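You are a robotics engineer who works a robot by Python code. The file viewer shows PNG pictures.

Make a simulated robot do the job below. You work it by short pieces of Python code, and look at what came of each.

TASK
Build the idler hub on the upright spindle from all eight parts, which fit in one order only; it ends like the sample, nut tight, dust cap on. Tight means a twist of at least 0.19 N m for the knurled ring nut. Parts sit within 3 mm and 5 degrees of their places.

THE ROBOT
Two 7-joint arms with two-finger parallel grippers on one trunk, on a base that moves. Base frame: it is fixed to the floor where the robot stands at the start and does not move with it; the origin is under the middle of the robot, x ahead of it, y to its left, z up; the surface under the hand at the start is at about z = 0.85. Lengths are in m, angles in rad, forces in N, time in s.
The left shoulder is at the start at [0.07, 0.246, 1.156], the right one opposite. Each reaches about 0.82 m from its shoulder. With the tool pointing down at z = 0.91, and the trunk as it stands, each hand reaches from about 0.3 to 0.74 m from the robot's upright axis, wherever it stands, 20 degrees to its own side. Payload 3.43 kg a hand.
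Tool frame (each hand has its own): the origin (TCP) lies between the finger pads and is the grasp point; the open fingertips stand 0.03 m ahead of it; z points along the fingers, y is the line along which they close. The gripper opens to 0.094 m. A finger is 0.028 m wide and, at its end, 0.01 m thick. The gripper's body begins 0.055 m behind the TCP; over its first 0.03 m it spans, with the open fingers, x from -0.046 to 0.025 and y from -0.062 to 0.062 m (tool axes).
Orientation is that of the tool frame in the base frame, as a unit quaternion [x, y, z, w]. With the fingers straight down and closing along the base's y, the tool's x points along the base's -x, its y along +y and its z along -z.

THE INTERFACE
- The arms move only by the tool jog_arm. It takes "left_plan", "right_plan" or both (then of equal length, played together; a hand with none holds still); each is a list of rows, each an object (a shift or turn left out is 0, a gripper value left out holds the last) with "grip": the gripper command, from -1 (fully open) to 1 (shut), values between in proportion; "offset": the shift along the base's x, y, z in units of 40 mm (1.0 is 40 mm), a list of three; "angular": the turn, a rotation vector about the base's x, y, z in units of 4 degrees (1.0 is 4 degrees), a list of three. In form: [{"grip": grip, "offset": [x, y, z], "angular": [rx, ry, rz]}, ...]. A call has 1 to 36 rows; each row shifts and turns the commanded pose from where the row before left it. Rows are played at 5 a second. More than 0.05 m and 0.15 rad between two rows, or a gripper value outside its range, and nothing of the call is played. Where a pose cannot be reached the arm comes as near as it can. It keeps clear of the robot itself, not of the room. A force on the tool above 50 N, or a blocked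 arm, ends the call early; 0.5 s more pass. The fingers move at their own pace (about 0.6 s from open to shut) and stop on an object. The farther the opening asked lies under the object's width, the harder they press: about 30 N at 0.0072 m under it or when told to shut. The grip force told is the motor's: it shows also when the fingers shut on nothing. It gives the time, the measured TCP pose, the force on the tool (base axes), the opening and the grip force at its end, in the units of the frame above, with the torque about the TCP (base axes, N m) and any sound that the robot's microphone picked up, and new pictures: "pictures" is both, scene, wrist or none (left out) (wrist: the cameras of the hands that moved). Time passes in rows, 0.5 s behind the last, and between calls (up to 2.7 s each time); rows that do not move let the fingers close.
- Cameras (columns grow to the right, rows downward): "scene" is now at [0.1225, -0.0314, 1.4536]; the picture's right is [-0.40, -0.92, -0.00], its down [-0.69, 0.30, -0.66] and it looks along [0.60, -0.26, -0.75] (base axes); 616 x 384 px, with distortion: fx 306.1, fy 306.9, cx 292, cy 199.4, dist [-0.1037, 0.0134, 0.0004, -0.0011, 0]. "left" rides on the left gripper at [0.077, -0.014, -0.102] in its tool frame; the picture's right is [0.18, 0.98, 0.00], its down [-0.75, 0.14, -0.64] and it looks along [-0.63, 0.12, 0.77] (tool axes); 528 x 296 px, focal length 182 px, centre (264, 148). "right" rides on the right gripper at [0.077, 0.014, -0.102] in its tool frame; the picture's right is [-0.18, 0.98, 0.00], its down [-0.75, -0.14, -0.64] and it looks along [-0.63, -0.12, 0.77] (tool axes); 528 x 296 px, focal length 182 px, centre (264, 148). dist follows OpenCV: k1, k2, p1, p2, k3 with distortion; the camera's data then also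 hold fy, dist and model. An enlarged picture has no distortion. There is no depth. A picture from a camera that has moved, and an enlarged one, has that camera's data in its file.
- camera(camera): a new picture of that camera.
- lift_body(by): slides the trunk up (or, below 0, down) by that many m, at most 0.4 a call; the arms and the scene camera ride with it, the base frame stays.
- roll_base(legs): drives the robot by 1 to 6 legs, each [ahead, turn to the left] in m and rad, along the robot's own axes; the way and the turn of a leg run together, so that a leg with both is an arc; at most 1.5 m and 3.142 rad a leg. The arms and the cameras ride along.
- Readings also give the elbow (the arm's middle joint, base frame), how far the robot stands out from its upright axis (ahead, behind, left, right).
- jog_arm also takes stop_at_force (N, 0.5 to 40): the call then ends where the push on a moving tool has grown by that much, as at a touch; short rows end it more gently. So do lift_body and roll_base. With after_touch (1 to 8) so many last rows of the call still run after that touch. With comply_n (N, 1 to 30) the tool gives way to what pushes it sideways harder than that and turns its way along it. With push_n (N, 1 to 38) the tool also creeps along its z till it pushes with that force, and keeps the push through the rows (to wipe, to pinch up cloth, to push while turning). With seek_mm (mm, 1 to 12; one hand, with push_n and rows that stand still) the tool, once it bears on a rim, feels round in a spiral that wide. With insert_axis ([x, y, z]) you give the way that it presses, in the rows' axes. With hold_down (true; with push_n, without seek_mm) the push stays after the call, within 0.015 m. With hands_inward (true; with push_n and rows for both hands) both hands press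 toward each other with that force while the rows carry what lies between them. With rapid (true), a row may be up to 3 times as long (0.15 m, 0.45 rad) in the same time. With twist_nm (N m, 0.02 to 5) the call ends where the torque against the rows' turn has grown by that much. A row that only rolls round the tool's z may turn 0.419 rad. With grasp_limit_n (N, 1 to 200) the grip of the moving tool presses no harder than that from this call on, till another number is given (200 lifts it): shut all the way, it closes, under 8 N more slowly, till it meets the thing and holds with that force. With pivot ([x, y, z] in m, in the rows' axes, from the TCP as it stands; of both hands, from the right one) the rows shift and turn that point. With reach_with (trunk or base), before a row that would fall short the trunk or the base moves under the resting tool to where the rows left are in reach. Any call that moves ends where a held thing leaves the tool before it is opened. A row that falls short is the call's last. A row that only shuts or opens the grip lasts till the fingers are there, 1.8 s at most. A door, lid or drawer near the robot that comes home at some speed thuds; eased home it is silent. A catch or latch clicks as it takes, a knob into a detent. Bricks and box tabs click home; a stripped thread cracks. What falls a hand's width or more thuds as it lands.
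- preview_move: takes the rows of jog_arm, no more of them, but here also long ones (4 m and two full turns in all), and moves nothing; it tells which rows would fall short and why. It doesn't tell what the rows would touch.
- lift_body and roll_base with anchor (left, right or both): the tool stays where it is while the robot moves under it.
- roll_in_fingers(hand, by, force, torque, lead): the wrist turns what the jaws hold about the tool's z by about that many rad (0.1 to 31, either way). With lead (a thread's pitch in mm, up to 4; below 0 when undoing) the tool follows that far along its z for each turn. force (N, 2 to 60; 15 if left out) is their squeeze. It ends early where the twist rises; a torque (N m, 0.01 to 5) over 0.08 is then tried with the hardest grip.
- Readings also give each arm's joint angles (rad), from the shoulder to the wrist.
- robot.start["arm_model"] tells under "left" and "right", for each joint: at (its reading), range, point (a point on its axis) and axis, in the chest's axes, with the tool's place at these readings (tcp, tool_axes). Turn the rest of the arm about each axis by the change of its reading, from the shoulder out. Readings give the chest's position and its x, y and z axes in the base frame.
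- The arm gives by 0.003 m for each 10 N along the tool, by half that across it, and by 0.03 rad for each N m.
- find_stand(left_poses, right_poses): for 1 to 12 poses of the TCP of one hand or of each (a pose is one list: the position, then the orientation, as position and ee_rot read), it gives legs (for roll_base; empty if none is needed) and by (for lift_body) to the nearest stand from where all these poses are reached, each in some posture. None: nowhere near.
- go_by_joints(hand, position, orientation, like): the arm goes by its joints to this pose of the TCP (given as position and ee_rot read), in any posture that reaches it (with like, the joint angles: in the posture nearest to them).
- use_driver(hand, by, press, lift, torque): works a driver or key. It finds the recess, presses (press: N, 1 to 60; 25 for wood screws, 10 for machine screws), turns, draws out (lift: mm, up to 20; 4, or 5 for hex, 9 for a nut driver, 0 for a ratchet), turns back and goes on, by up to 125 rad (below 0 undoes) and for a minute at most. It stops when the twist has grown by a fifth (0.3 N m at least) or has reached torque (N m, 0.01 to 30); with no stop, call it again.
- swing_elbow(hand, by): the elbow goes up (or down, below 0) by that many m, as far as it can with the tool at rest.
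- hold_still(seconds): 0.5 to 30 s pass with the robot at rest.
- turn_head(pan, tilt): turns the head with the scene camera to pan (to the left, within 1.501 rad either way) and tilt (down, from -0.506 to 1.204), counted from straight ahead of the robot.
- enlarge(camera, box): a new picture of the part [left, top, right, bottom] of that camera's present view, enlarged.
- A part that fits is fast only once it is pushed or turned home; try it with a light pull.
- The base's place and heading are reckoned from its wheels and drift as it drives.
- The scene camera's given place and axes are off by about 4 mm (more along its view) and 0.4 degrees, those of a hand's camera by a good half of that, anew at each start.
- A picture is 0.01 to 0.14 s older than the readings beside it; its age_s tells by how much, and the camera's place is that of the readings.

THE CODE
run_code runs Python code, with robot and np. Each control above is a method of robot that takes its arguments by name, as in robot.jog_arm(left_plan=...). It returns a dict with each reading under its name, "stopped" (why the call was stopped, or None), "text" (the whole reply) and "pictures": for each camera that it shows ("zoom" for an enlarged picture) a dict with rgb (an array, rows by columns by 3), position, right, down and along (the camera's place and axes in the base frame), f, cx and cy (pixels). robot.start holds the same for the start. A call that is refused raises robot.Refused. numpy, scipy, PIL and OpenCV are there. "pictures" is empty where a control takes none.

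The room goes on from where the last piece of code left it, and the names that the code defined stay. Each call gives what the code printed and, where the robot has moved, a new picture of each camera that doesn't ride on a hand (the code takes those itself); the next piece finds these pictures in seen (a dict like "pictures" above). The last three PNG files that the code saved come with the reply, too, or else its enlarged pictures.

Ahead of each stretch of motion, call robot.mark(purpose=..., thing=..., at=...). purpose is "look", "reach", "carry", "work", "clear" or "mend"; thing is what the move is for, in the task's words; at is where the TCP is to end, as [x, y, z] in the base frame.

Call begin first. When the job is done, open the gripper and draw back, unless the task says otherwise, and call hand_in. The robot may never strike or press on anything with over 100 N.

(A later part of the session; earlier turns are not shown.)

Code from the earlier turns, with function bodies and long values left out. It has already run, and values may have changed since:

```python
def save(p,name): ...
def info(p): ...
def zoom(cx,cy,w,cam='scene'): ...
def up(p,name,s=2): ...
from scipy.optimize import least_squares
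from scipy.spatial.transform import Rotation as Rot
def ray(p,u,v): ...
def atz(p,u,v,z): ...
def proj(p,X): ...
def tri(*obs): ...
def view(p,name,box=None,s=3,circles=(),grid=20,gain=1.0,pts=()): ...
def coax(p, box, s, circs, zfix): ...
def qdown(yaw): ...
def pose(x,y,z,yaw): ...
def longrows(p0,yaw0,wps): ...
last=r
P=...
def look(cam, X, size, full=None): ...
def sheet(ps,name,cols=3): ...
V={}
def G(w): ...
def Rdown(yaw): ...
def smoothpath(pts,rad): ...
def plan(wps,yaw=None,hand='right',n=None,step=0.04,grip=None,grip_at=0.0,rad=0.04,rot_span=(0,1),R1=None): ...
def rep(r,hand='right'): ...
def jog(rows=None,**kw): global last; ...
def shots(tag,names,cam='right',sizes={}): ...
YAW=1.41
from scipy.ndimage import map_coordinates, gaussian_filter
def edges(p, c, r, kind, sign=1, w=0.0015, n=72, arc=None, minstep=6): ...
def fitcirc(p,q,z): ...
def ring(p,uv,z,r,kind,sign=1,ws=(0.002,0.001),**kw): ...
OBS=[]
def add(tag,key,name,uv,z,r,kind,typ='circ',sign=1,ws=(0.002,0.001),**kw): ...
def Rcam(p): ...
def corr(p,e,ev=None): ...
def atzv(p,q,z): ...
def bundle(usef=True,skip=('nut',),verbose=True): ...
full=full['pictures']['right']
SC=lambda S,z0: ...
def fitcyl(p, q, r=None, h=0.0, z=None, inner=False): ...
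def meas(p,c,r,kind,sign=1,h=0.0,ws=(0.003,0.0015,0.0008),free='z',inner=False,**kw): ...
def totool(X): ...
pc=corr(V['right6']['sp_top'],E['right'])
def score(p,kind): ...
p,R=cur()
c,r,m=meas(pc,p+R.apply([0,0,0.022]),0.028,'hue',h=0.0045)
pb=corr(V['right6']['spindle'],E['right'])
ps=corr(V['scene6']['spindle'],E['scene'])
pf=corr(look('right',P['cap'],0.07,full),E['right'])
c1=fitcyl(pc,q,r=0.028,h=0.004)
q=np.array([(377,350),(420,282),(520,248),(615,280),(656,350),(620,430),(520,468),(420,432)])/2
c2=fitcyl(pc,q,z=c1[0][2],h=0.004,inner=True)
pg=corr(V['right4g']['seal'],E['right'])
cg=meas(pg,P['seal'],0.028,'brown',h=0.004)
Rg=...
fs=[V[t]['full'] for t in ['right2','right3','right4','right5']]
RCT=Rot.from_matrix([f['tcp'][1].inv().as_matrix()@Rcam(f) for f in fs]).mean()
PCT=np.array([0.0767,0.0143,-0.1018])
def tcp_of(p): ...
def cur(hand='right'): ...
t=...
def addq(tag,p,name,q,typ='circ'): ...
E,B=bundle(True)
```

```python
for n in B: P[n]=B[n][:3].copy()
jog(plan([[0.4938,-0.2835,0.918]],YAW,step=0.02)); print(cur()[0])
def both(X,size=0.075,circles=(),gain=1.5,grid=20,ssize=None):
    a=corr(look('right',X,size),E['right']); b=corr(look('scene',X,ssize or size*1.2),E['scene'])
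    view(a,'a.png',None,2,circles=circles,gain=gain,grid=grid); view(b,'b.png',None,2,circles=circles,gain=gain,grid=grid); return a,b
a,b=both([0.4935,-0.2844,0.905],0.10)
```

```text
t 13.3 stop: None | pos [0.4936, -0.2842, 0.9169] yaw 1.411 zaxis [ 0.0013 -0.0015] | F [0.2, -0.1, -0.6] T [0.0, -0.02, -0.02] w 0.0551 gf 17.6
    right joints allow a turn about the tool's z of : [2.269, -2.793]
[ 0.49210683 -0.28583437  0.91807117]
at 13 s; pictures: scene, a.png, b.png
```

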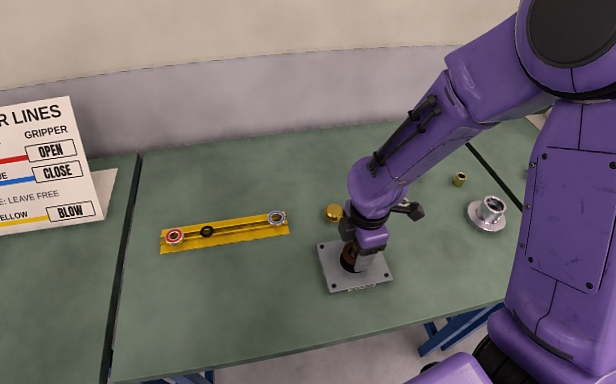

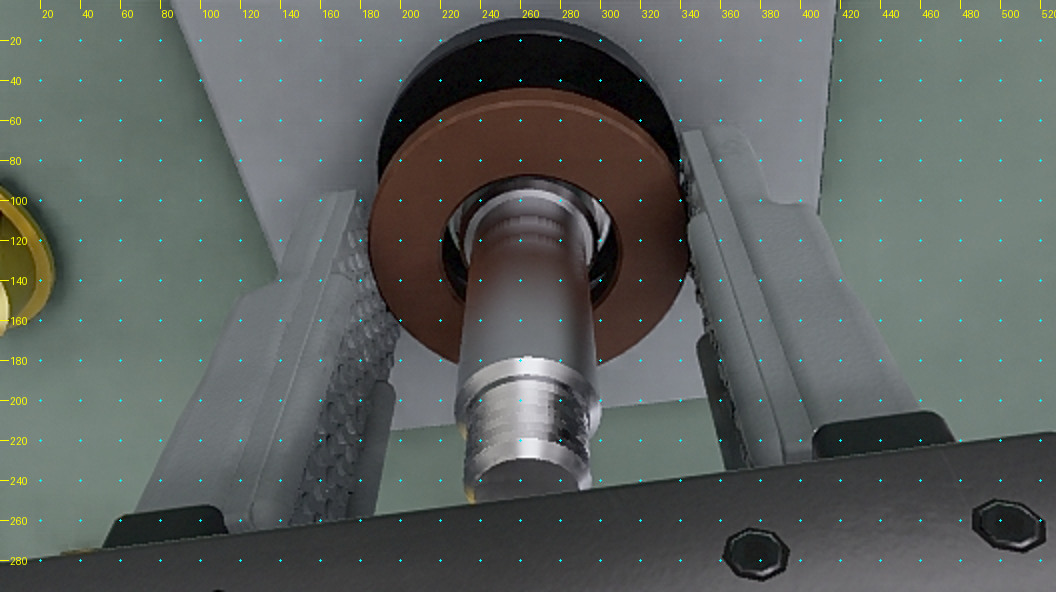

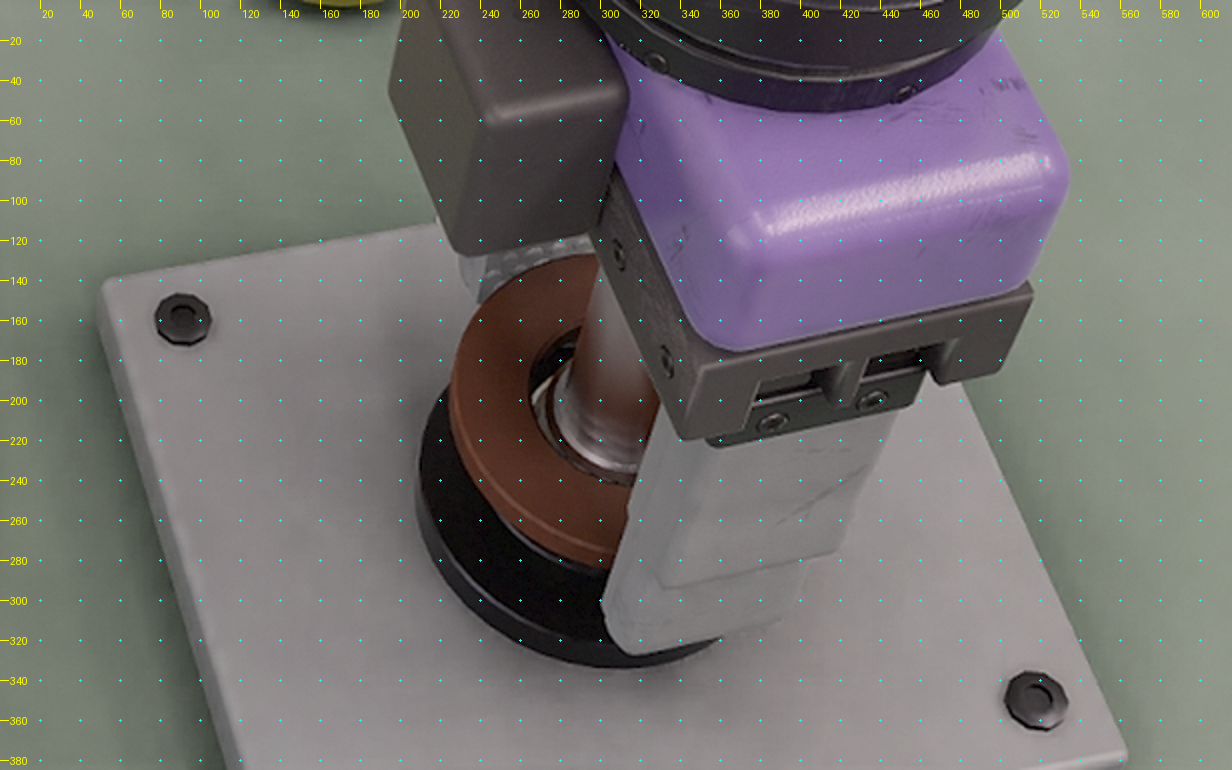

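```python
LOG=[]; CUM=np.zeros(3)
def camtcp(): return tcp_of(robot.camera(camera='right')['pictures']['right'])
def logit(reset=False):
    global LOG
    if reset: LOG=[]
    c=camtcp()[0]; rd=np.array(last['right_position']); LOG.append((CUM.copy(),rd,c))
    print('   cam tcp',np.round(c,4),' read-cum',np.round(rd-CUM,4),' cam-cum',np.round(c-CUM,4))
def cur(hand='right'):
    if hand!='right': return np.array(last[hand+'_position']),Rot.from_quat(last[hand+'_ee_rot'])
    L=LOG[-4:]; w=np.array([0.6**i for i in range(len(L))][::-1])
    off=np.average([(0.6*rd+0.4*c)-cu for cu,rd,c in L],0,w)
    return CUM+off,Rot.from_quat(last['right_ee_rot'])
def jog(rows=None,**kw):
    global last,CUM
    if rows is not None: kw['right_plan']=rows
    last=robot.jog_arm(**kw); rep(last)
    if rows is not None: CUM=CUM+sum(np.array(r.get('offset',[0,0,0]),float) for r in rows)*0.04
    logit(reset=bool(last['stopped']) or 'push_n' in kw or 'comply_n' in kw); return last
def rel(d,n=1,**k): return [dict(offset=[float(v)/n/0.04 for v in d],**k) for _ in range(n)]
logit()
jog(rel([0,0,-0.019],7),stop_at_force=5);
a,b=both([0.4935,-0.2844,0.89],0.08)
```

```text
cam tcp [ 0.4921 -0.2858  0.9181]  read-cum [ 0.4936 -0.2842  0.9169]  cam-cum [ 0.4921 -0.2858  0.9181]
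t 15.3 stop: stopped in row 7 (right hand): the force on the tool changed by as much as was asked; the commanded pose now lies on the row's line, as far along as the tool got | pos [0.493, -0.2844, 0.9046] yaw 1.411 zaxis [ 0.0013 -0.0015] | F [0.4, 0.7, 0.2] T [-0.01, -0.01, 0.02] w 0.0551 gf 17.7
    right joints allow a turn about the tool's z of : [2.443, -2.793]
    stopped in row 7 (right hand) : the force on the tool changed by as much as was asked; the commanded pose now lies on the row's line, as far along as the tool got
   cam tcp [ 0.4943 -0.2853  0.9047]  read-cum [ 0.493  -0.2844  0.9236]  cam-cum [ 0.4943 -0.2853  0.9237]
at 15 s; pictures: scene, a.png, b.png
```

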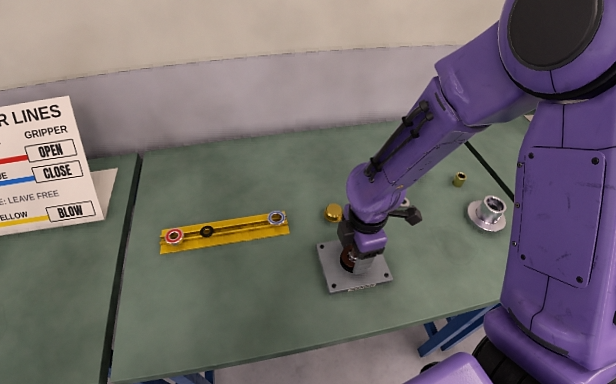

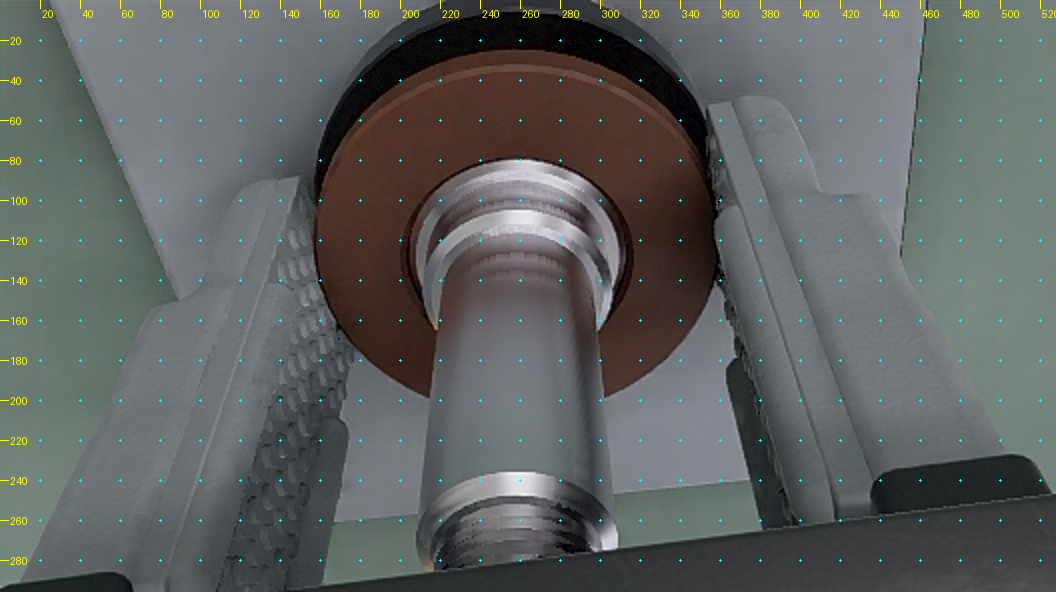

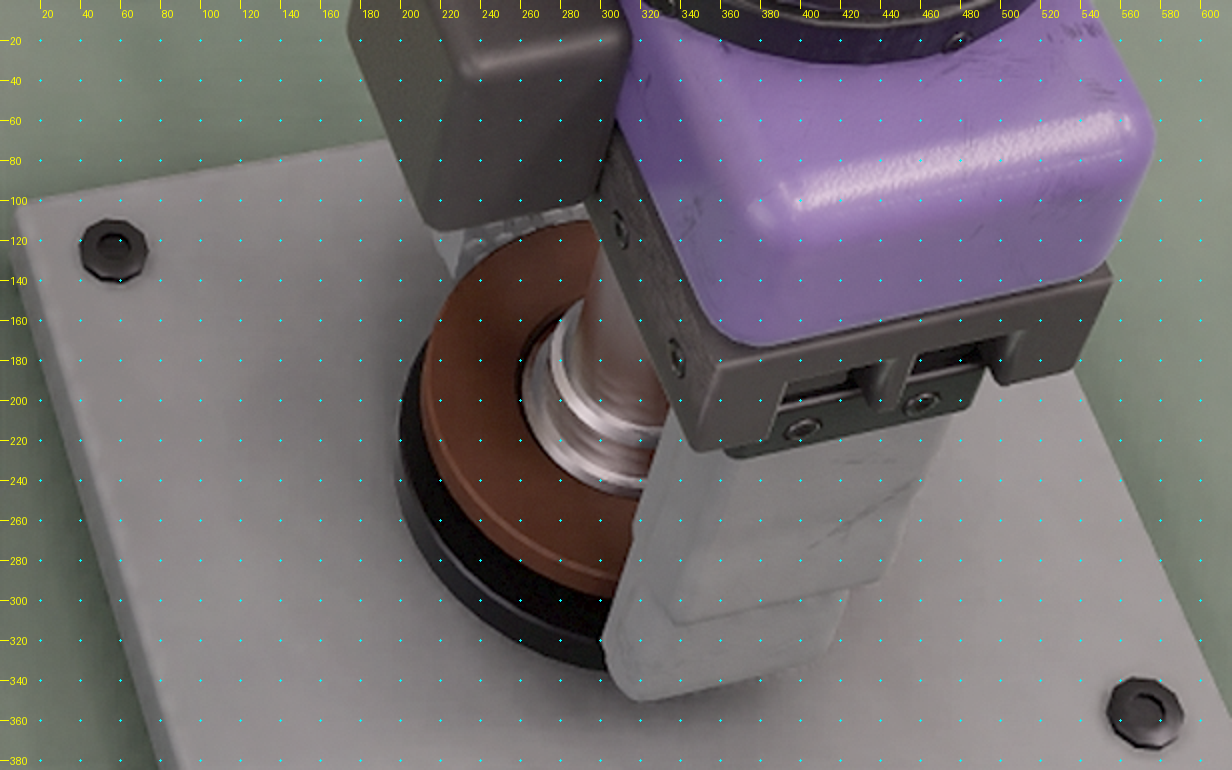

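```python
robot.mark(purpose='work',thing='seal',at=[0.4933,-0.2845,0.903])
jog(rel([0,0,0],4),push_n=10);
a,b=both([0.4935,-0.2844,0.89],0.08)
```

```text
t 16.2 stop: None | pos [0.4929, -0.2843, 0.9043] yaw 1.411 zaxis [ 0.0013 -0.0015] | F [0.1, -1.6, 10.8] T [-0.01, 0.13, -0.01] w 0.0551 gf 17.4
    left_mean force : [-0.42, -0.08, -0.13]
    right_mean force : [0.01, -0.95, 7.67]
    right joints allow a turn about the tool's z of : [2.443, -2.793]
   cam tcp [ 0.4943 -0.2853  0.9044]  read-cum [ 0.4929 -0.2843  0.9233]  cam-cum [ 0.4943 -0.2853  0.9234]
at 16 s; pictures: scene, a.png, b.png
```

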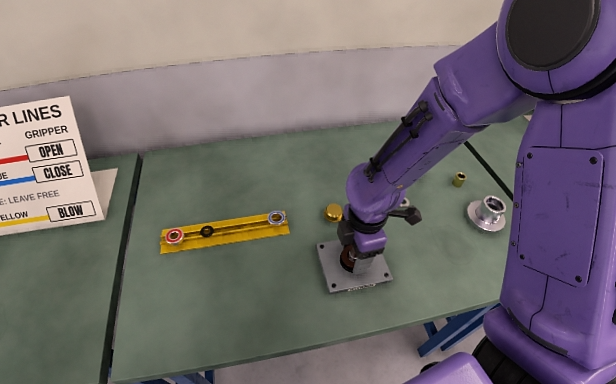

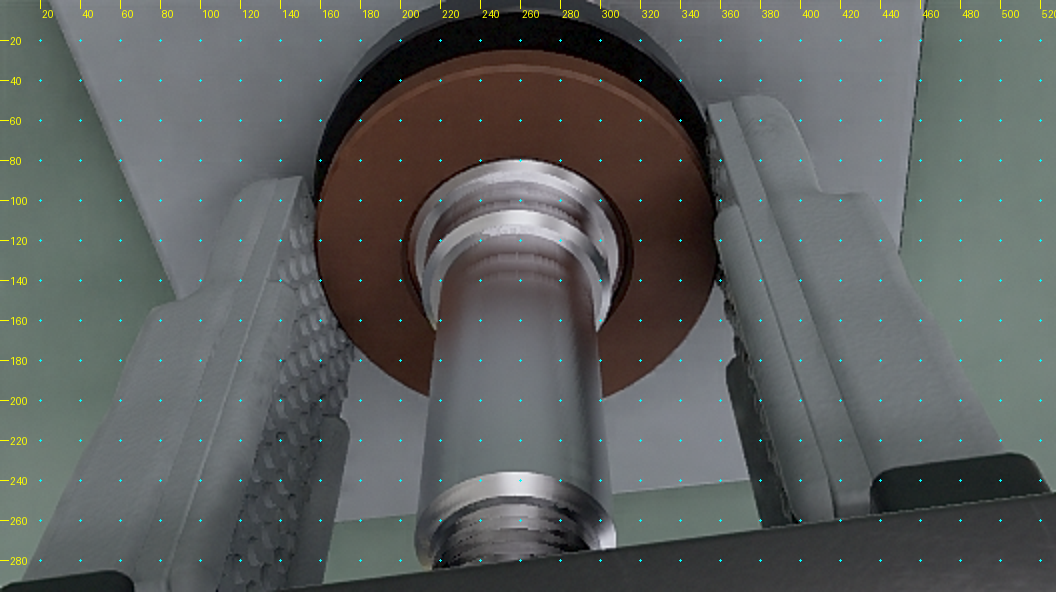

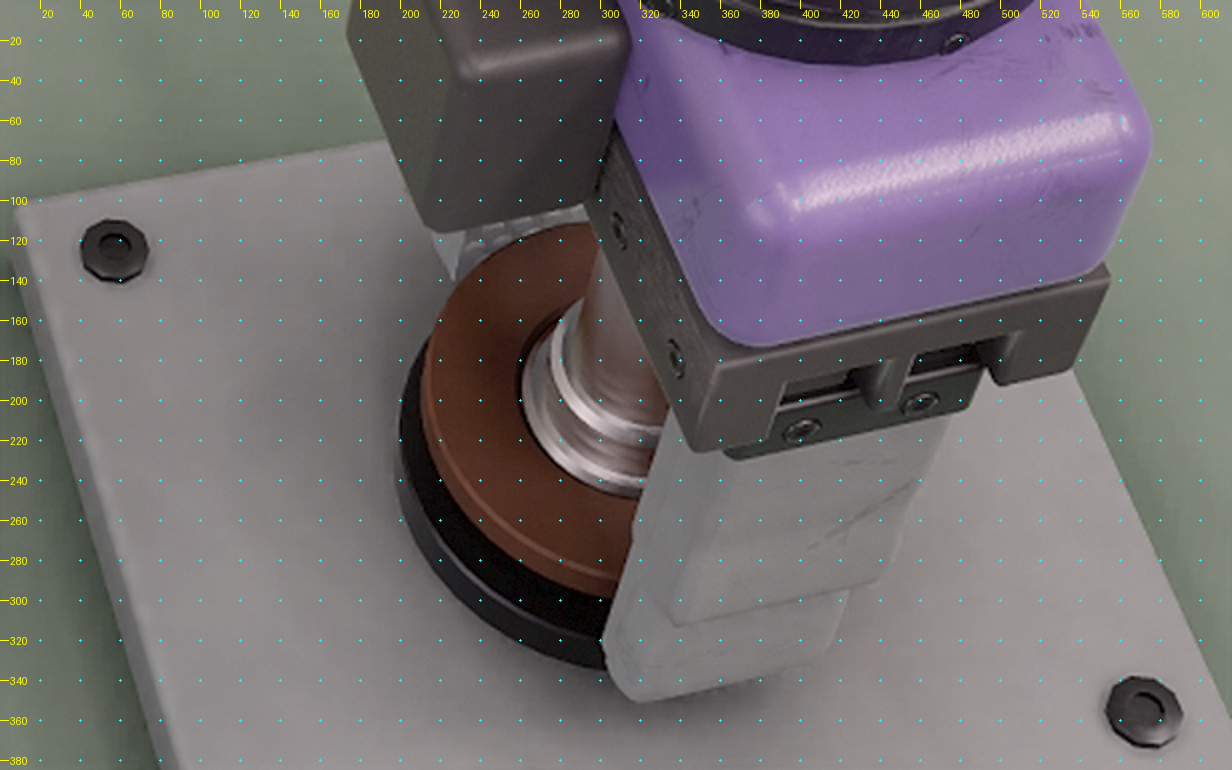

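```python
t,Rr=camtcp()
c=meas(a,t+Rr.apply([0,0,0.0205]),0.028,'hue',h=0.004); print(c,Rr.inv().apply(c[0]-t))
q=np.array([(314,245),(345,140),(420,72),(518,48),(615,72),(688,140),(719,245),(690,330),(620,390),(410,387),(340,325)])/2
c=fitcyl(a,q,r=0.028,h=0.004); print(c,Rr.inv().apply(c[0]-t))
robot.mark(purpose='clear',thing='seal',at=[0.4933,-0.2845,0.904])
jog([{'grip':G(0.066)}])
p,_=cur()
T=P['blue']+[0,0,0.058]
robot.mark(purpose='reach',thing='inner bearing (blue)',at=[float(T[0]),float(T[1]),0.894])
jog(plan([[p[0],p[1],1.005],[T[0],T[1],0.985],T],YAW,rad=0.04))
a,b=both(P['blue'],0.07)
view(corr(look('scene',[0.493,-0.285,0.91],0.1),E['scene']),'c.png',None,2,gain=1.5,grid=0,circles=[(0.4923,-0.2853,0.884,0.028)])
```

```text
(array([ 0.49344365, -0.28698957,  0.88488576]), 0.028, 0.11108762608202406) [0.00179168 0.000531   0.01953057]
(array([ 0.49362565, -0.28653681,  0.88475497]), 0.028, 0.08746141529614518) [0.00131551 0.0004237  0.01966082]
t 17.2 stop: None | pos [0.4933, -0.2846, 0.9045] yaw 1.411 zaxis [ 0.0013 -0.0015] | F [0.2, -0.4, -0.5] T [-0.05, 0.03, -0.01] w 0.0661 gf 0.1
    left_mean force : [-0.11, 0.0, 0.08]
    right_mean force : [-0.24, -0.11, 0.16]
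    right joints allow a turn about the tool's z of : [2.443, -2.793]
   cam tcp [ 0.4947 -0.2851  0.9049]  read-cum [ 0.4933 -0.2846  0.9235]  cam-cum [ 0.4947 -0.2851  0.9239]
t 19.9 stop: None | pos [0.6618, -0.1721, 0.9262] yaw 1.409 zaxis [-0.0015 -0.0013] | F [0.1, -0.2, -0.1] T [0.01, 0.01, 0.0] w 0.0661 gf 0.0
    right joints allow a turn about the tool's z of : [1.222, -2.793]
   cam tcp [ 0.6612 -0.173   0.9272]  read-cum [ 0.4932 -0.2841  0.9204]  cam-cum [ 0.4926 -0.285   0.9214]
at 20 s; pictures: scene, a.png, b.png, c.png
```

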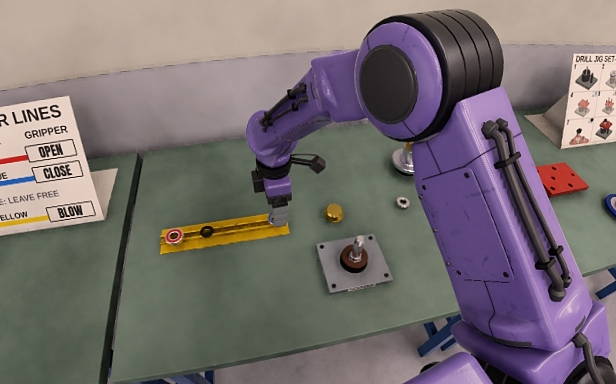

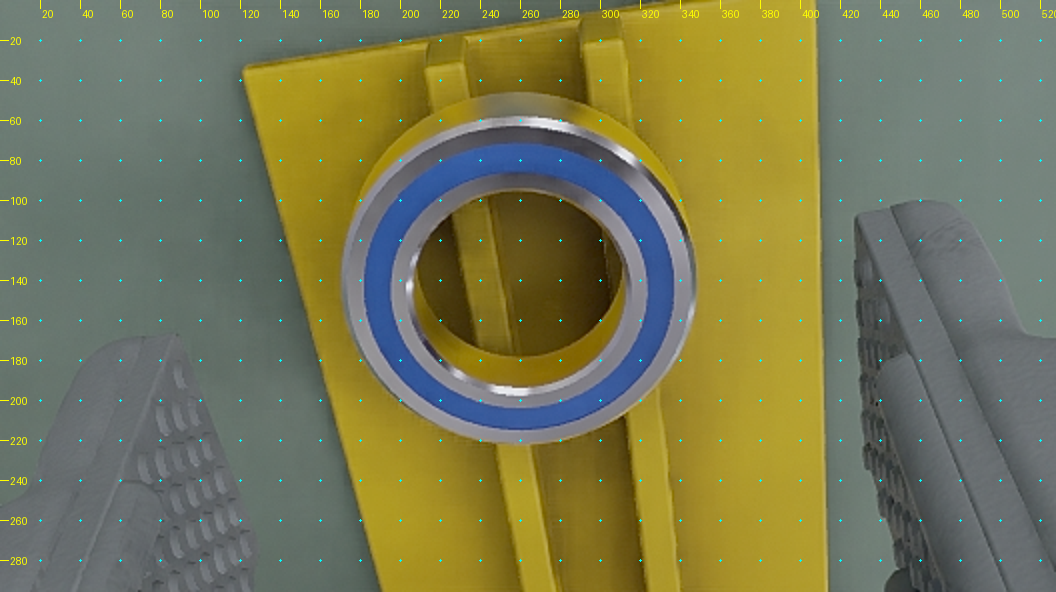

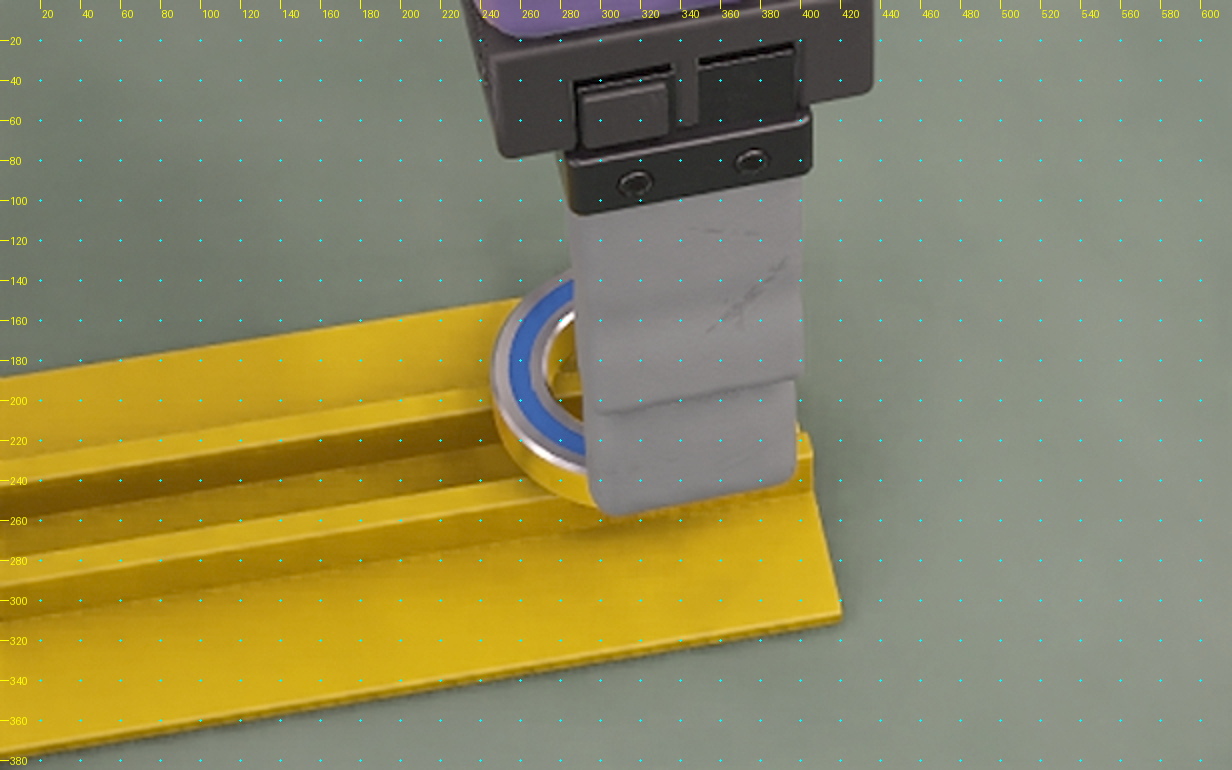

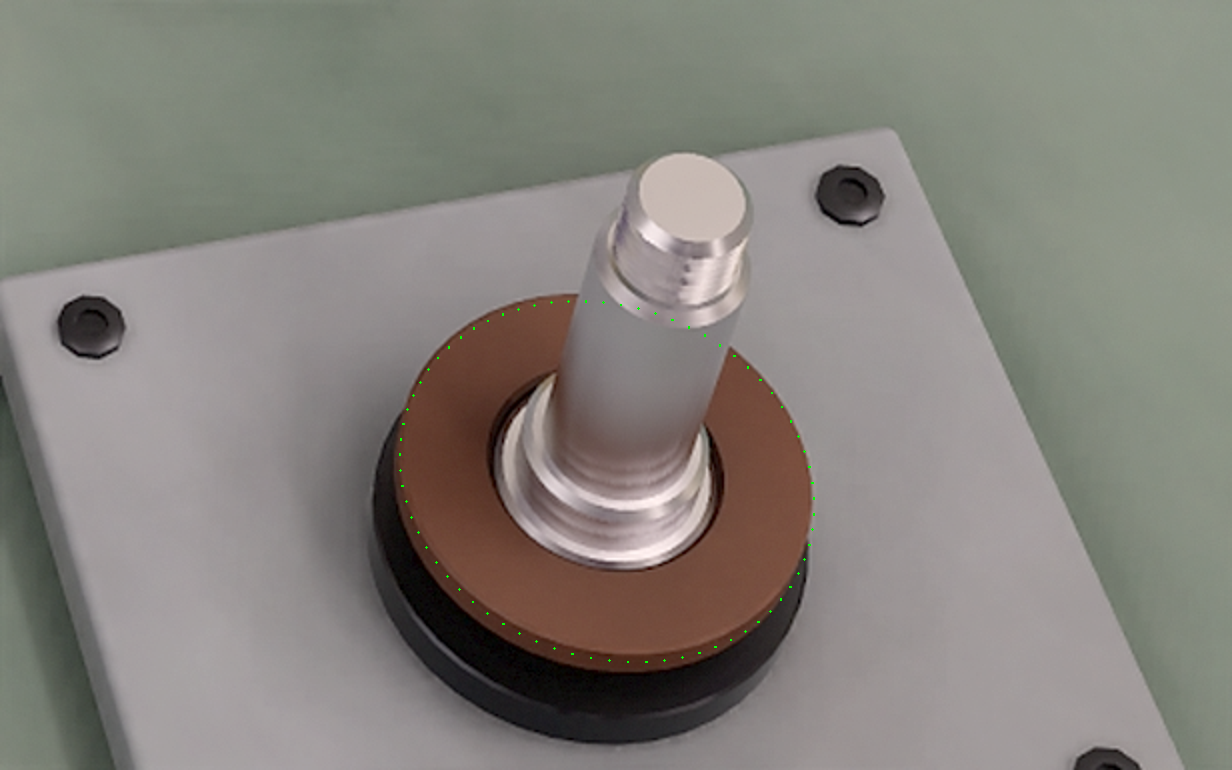

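```python
LOG=LOG[-1:]
S=np.array([0.4926,-0.2857])
t,Rr=camtcp()
c,r,m=meas(a,P['blue'],0.01825,'blue'); print(c,m,'rel',c-t, 'abs',cur()[0]+c-t,P['blue'])
q=np.array([(341,280),(375,185),(440,133),(520,116),(600,133),(665,185),(697,280),(670,372),(600,428),(520,445),(440,430),(372,375)])/2
print(fitcyl(a,q,z=c[2]-0.001))
```

```text
[ 0.66246575 -0.17325242  0.87309818] 0.025131847856338374 rel [ 0.00125789 -0.00027679 -0.05408938] abs [ 0.66282104 -0.17272704  0.87250564] [ 0.66232794 -0.17277332  0.87134934]
(array([ 0.66247097, -0.17306876,  0.87209818]), np.float64(0.02107108936386346), 0.09788244155838413)
at 20 s; pictures: none, as the robot has not moved
```

```python
p,_=cur()
jog(plan([p+[0.0012,-0.0002,-0.0318]],YAW,step=0.02,grip=G(0.058))+[{},{'grip':1}],grasp_limit_n=25)
a,b=both(P['blue'],0.07)
t,Rr=camtcp()
c,r,m=meas(a,t+Rr.apply([0,0,0.022]),0.01825,'blue'); inh=Rr.inv().apply(c-t); print(c,m,'in hand',inh)
```

```text
t 21.7 stop: None | pos [0.6633, -0.1729, 0.893] yaw 1.409 zaxis [-0.0015 -0.0013] | F [0.6, -0.3, 0.0] T [0.02, 0.01, -0.03] w 0.0411 gf 24.2
    left_mean force : [0.36, -0.12, 0.23]
    right_mean force : [0.13, 0.09, -0.01]
    right joints allow a turn about the tool's z of : [1.396, -2.793]
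   cam tcp [ 0.6621 -0.1728  0.8931]  read-cum [ 0.4935 -0.2847  0.919 ]  cam-cum [ 0.4923 -0.2846  0.9191]
[ 0.66155167 -0.17280739  0.87194748] 0.04662979124920967 in hand [7.95820977e-05 5.34999018e-04 2.11887917e-02]
at 22 s; pictures: scene, a.png, b.png
```

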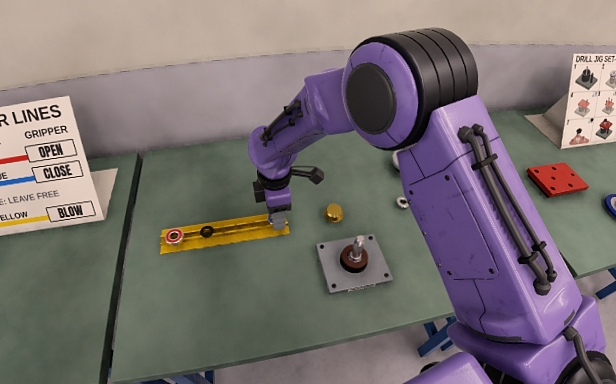

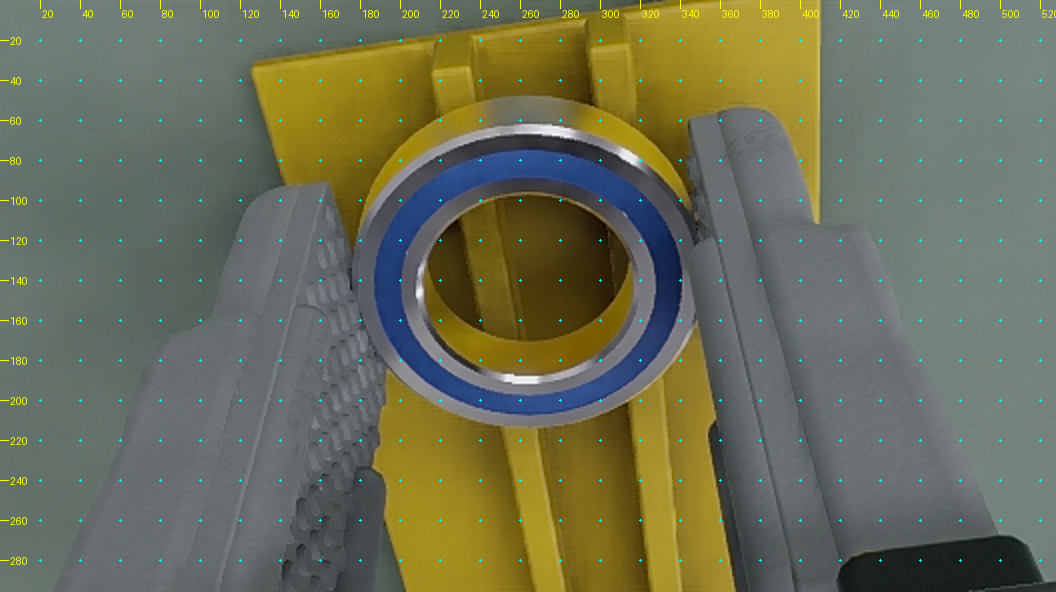

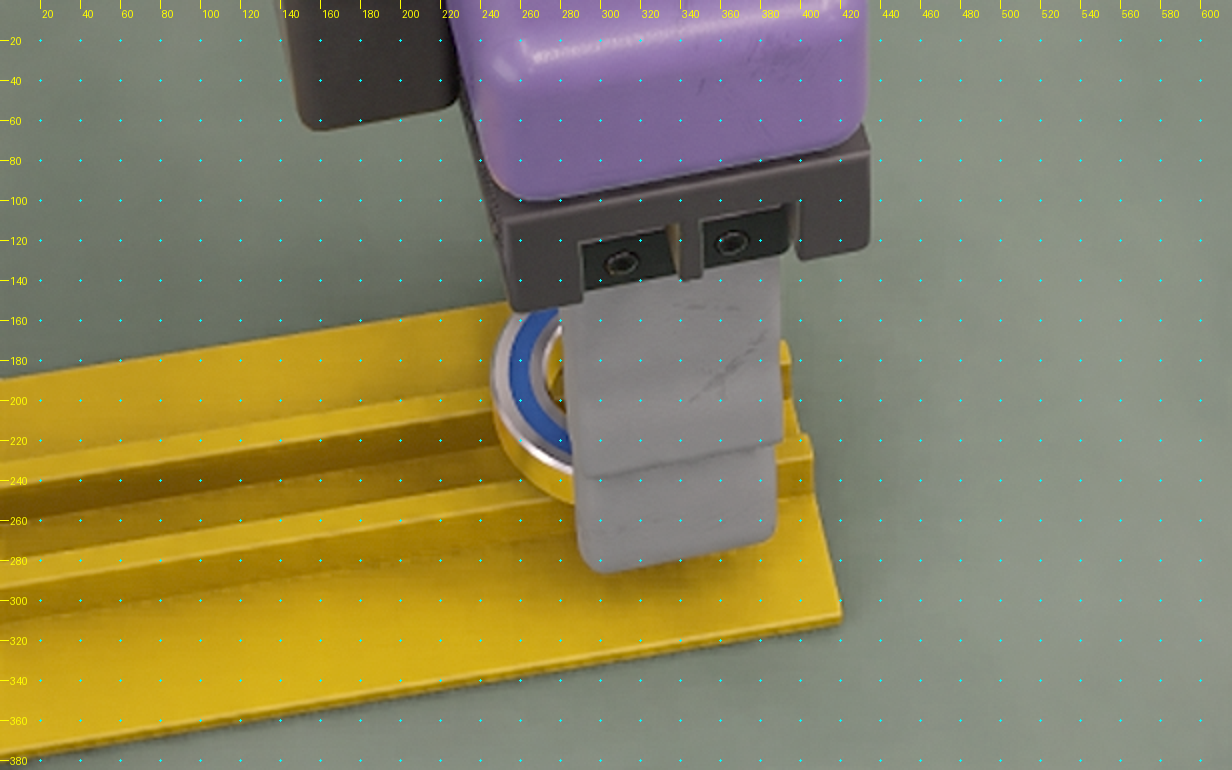

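```python
S=np.array([0.4930,-0.2858])
def carry(z,up=0.05,zc=1.015,d=(0,0),yaw=None,rad=0.04):
    p,_=cur(); s=S+np.array(d); u=(p[:2]-s)/np.linalg.norm(p[:2]-s)
    rows=plan([p+[0,0,up],[*(s+u*0.07),zc+0.005],[*s,zc],[*s,z]],YAW if yaw is None else yaw,rad=rad)
    return rows
def finish(rows,dz,n=2): return rows+rel([0,0,-dz],n)
rows=finish(carry(0.992),0.017)
print(len(rows),robot.preview_move(right_plan=rows)['text'])
robot.mark(purpose='carry',thing='inner bearing (blue)',at=[float(S[0]),float(S[1]),0.917])
jog(rows)
a,b=both([*S,0.953],0.06)
t,Rr=camtcp()
c,r,m=meas(a,t+Rr.apply([0,0,0.022]),0.01825,'blue'); inh=Rr.inv().apply(c-t); print(c,m,'in hand',inh)
```

```text
11 every row is in reach
t 24.4 stop: None | pos [0.4938, -0.2853, 0.9745] yaw 1.409 zaxis [-0.0002 -0.0028] | F [-0.3, 0.7, -0.2] T [-0.05, 0.0, -0.01] w 0.0411 gf 23.2
    right joints allow a turn about the tool's z of : [1.222, -2.967]
   cam tcp [ 0.4933 -0.287   0.9749]  read-cum [ 0.4938 -0.2841  0.9192]  cam-cum [ 0.4933 -0.2858  0.9196]
[ 0.49274553 -0.28702398  0.95368722] 0.019572948370545976 in hand [6.01915412e-05 5.23524486e-04 2.12473917e-02]
at 24 s; pictures: scene, a.png, b.png
```

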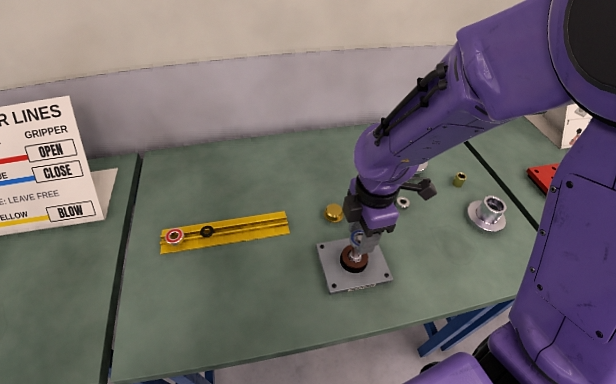

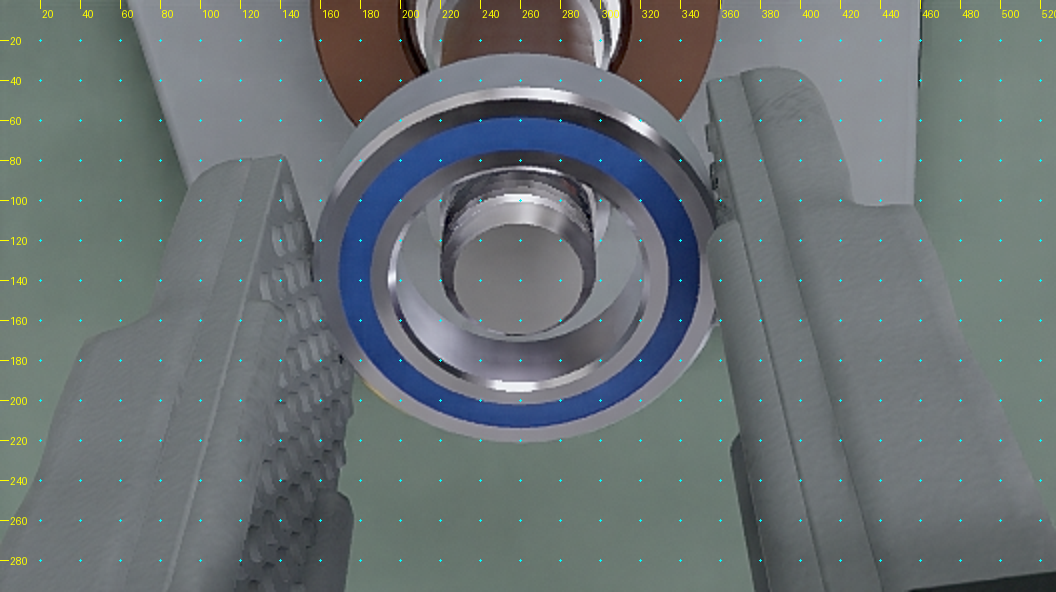

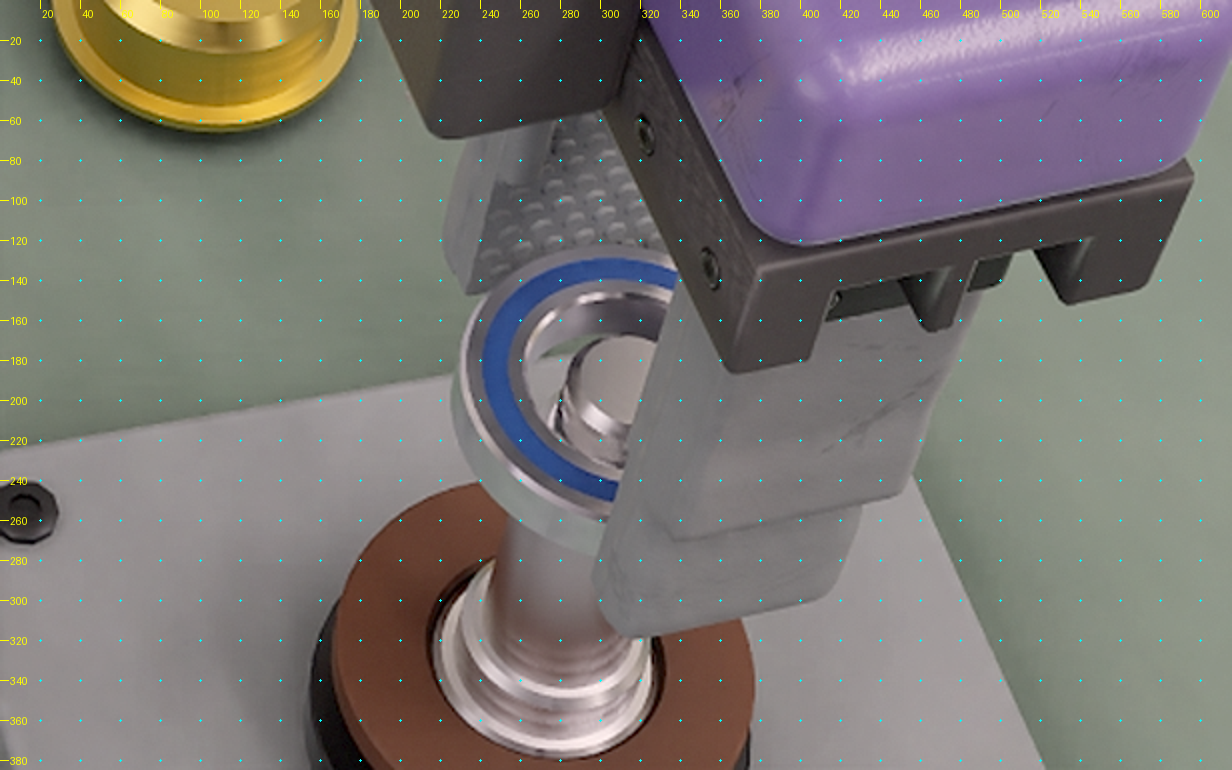

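```python
def reltri(a,ca,sa,b,cb,sb):
    # ca,sa: part and spindle centres found in view a at the same plane z; likewise b. returns spindle - part (dx,dy,dz)
    A=[];y=[]
    for p,c,s in[(a,ca,sa),(b,cb,sb)]:
        d=s-p['position']; d=d/d[2]
        for k in(0,1):
            row=np.zeros(3);row[k]=1;row[2]=-d[k];A.append(row);y.append(s[k]-c[k]-d[k]*(s[2]-c[2]))
    x,res,*_=np.linalg.lstsq(np.array(A),np.array(y),rcond=None); return x,np.sqrt(res)
q=np.array([(453,280),(472,240),(518,223),(565,240),(584,280),(565,318),(518,334),(472,318)])/2
sa=fitcyl(a,q,z=c[2]); print(sa)
q=np.array([(578,378),(592,350),(625,336),(650,338),(590,403),(625,420)])/2
sb=fitcyl(b,q,z=c[2]); print(sb)
q=np.array([(481,365),(500,305),(550,268),(615,257),(670,272),(497,425),(545,477),(612,502)])/2
cb=fitcyl(b,q,z=c[2]); print(cb)
print(reltri(a,c,sa[0],b,cb[0],sb[0]))
```

```text
(array([ 0.49263667, -0.28759215,  0.95368722]), np.float64(0.006562111881692206), 0.023399221568655253)
(array([ 0.49221423, -0.28400899,  0.95368722]), np.float64(0.006300960659945159), 0.10311866793839569)
(array([ 0.49207525, -0.28360754,  0.95368722]), np.float64(0.018101992190052395), 0.1235286151940896)
(array([ 4.55682823e-05, -4.81674771e-04, -8.52887594e-05]), array([0.00019975]))
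at 24 s; pictures: none, as the robot has not moved
```

```python
jog(rel([0,-0.0005,-0.012],1)+rel([0,0,-0.030],2))
jog(rel([0,0,-0.022],7),stop_at_force=6)
a,b=both([*S,0.898],0.07)
```

```text
t 25.4 stop: None | pos [0.4939, -0.2873, 0.9329] yaw 1.409 zaxis [-0.0015 -0.0013] | F [-0.3, -0.2, -0.5] T [0.02, 0.01, 0.02] w 0.0411 gf 23.4
    right joints allow a turn about the tool's z of : [1.396, -2.793]
   cam tcp [ 0.4933 -0.2871  0.9346]  read-cum [ 0.4939 -0.2856  0.9196]  cam-cum [ 0.4932 -0.2854  0.9213]
t 27.5 stop: stopped in row 7 (right hand): the force on the tool changed by as much as was asked; the commanded pose now lies on the row's line, as far along as the tool got | pos [0.4938, -0.2855, 0.9173] yaw 1.411 zaxis [-0.0015 -0.0013] | F [0.2, -1.0, -0.2] T [0.01, -0.01, 0.04] w 0.0411 gf 23.4
    right joints allow a turn about the tool's z of : [1.571, -2.793]
    stopped in row 7 (right hand) : the force on the tool changed by as much as was asked; the commanded pose now lies on the row's line, as far along as the tool got
   cam tcp [ 0.4944 -0.2862  0.9179]  read-cum [ 0.4938 -0.2838  0.926 ]  cam-cum [ 0.4944 -0.2845  0.9266]
at 27 s; pictures: scene, a.png, b.png
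```

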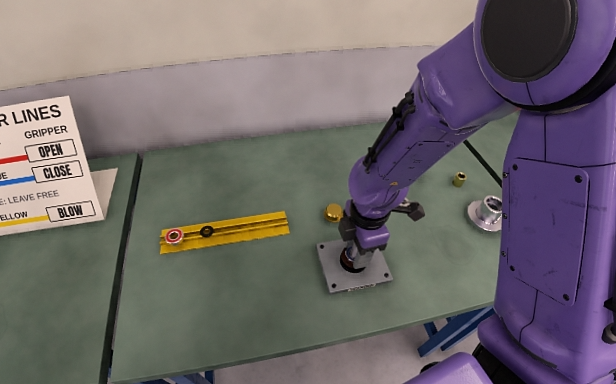

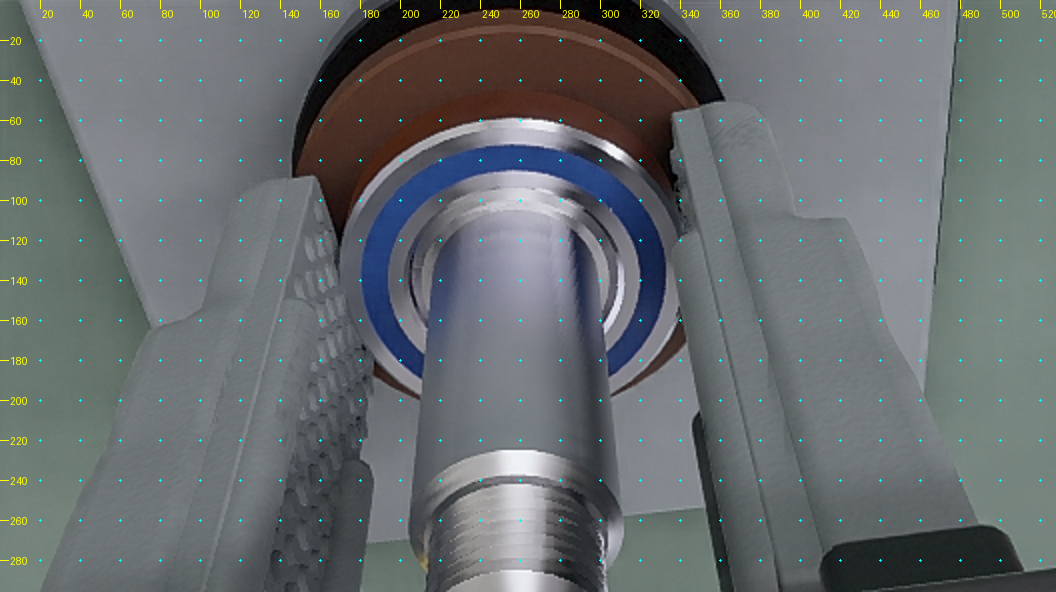

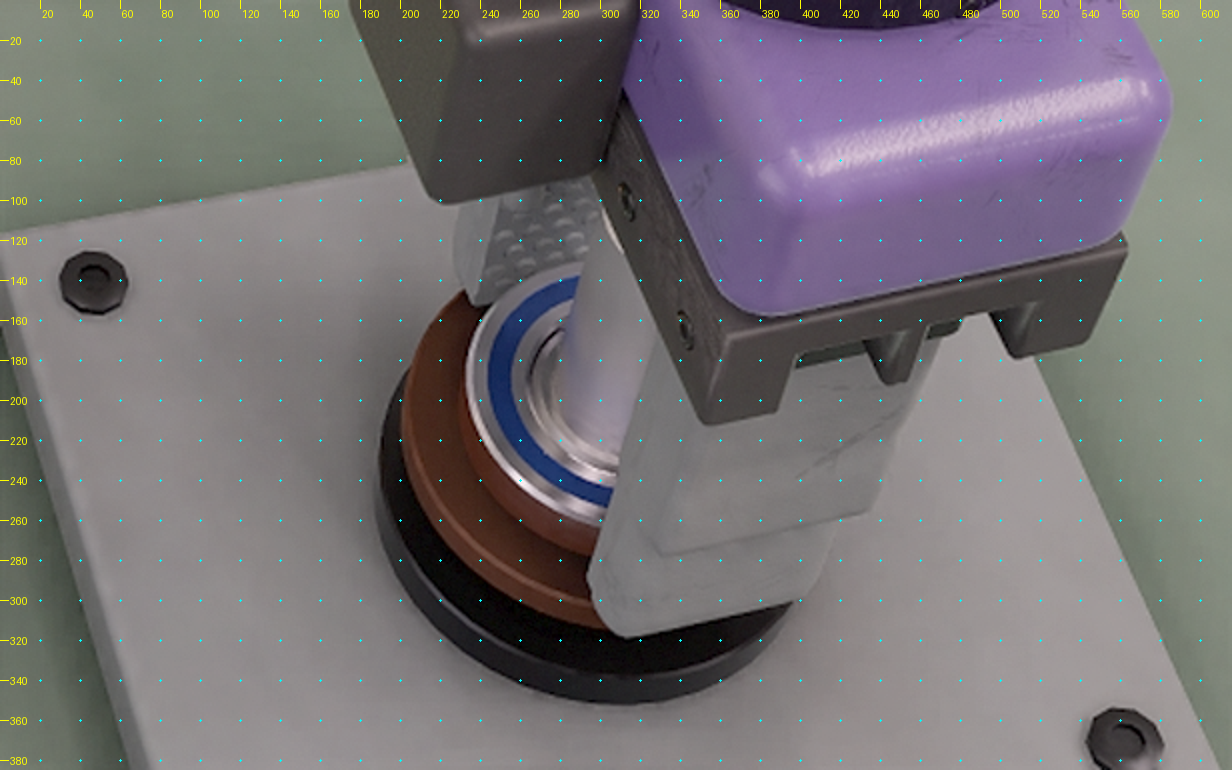

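```python
S=np.array([0.4936,-0.2862])
sc=lambda k:corr(V['scene1'][k],E['scene']); rc=lambda k,t='right1':corr(V[t][k],E['right'])
print('spacer',tri((sc('spacer'),302,193),(rc('spacer'),275,153)))
print('hub',tri((sc('hub'),295,191),(rc('hub'),264,159)))
print('nut',tri((sc('nut'),302,188),(rc('nut'),269,152)),tri((sc('nut'),302,188),(rc('nut'),269,152),(rc('nut','right2'),269,67)))
p,_=cur()
T=np.array([0.586,-0.683,0.94])
rows=plan([[p[0],p[1],1.015],[T[0]-0.02,T[1]+0.05,1.015],[T[0],T[1],0.99],T],YAW,rad=0.04,grip=G(0.05),grip_at=0.5)
print(len(rows),robot.preview_move(right_plan=rows)['text'])
```

```text
spacer (array([ 0.5891, -0.6842,  0.8829]), [0.1, 0.1])
hub (array([ 0.4652, -0.6665,  0.9073]), [0.5, 0.5])
nut (array([ 0.5891, -0.4895,  0.8638]), [0.1, 0.1]) (array([ 0.5889, -0.4897,  0.864 ]), [0.3, 0.3, 0.6])
16 every row is in reach
at 27 s; pictures: scene
```

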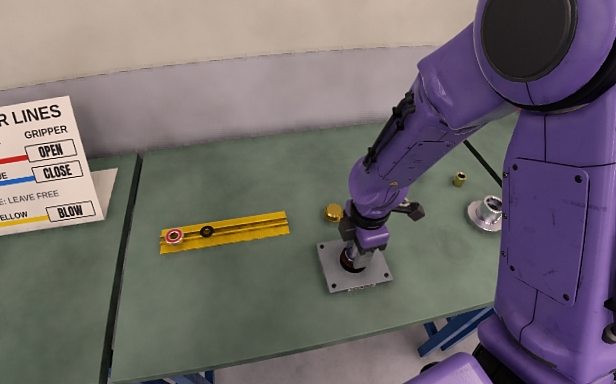

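```python
P['spacer']=np.array([0.5885,-0.6835,0.8845]); P['hub']=np.array([0.4648,-0.6658,0.909]); P['nut']=np.array([0.5885,-0.4895,0.8655])
robot.mark(purpose='clear',thing='inner bearing (blue)',at=[0.4936,-0.2862,0.9175])
jog([{'grip':G(0.054)}])
p,_=cur(); T=P['spacer']+[0,0,0.052]
robot.mark(purpose='reach',thing='spacer',at=[float(T[0]),float(T[1]),0.895])
jog(plan([[p[0],p[1],1.015],[T[0]-0.02,T[1]+0.06,1.01],[T[0],T[1],0.985],T],YAW,rad=0.04))
print(last['right_joint angles'],last['right_elbow'])
a,b=both(P['spacer']-[0,0,0.01],0.07)
h=look('right',P['hub']-[0,0,0.02],0.13)
if h is not None: h=corr(h,E['right']); view(h,'c.png',None,2,gain=1.3,circles=[(*P['hub'],0.0275)])
```

```text
t 28.0 stop: None | pos [0.4939, -0.2853, 0.9172] yaw 1.411 zaxis [ 0.0013 -0.0015] | F [-0.6, -0.6, 0.9] T [-0.02, 0.01, -0.02] w 0.0542 gf 0.0
    left_mean force : [-0.28, 0.13, -0.29]
    right_mean force : [-0.17, 0.0, 0.14]
    right joints allow a turn about the tool's z of : [1.571, -2.793]
   cam tcp [ 0.4945 -0.286   0.9177]  read-cum [ 0.4939 -0.2836  0.9259]  cam-cum [ 0.4945 -0.2843  0.9264]
t 31.8 stop: None | pos [0.5865, -0.6849, 0.9354] yaw 1.407 zaxis [0.0002 0.0028] | F [-0.4, -0.2, -0.4] T [0.03, 0.02, 0.01] w 0.0542 gf 0.1
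    right joints allow a turn about the tool's z of : [5.061, -1.396]
   cam tcp [ 0.5865 -0.6848  0.9357]  read-cum [ 0.4921 -0.2853  0.9251]  cam-cum [ 0.4921 -0.2853  0.9253]
[2.138, 0.778, -0.333, 0.831, 0.29, -1.342, -1.826] [0.3678, -0.4565, 1.2412]
at 32 s; pictures: scene, a.png, b.png, c.png
```

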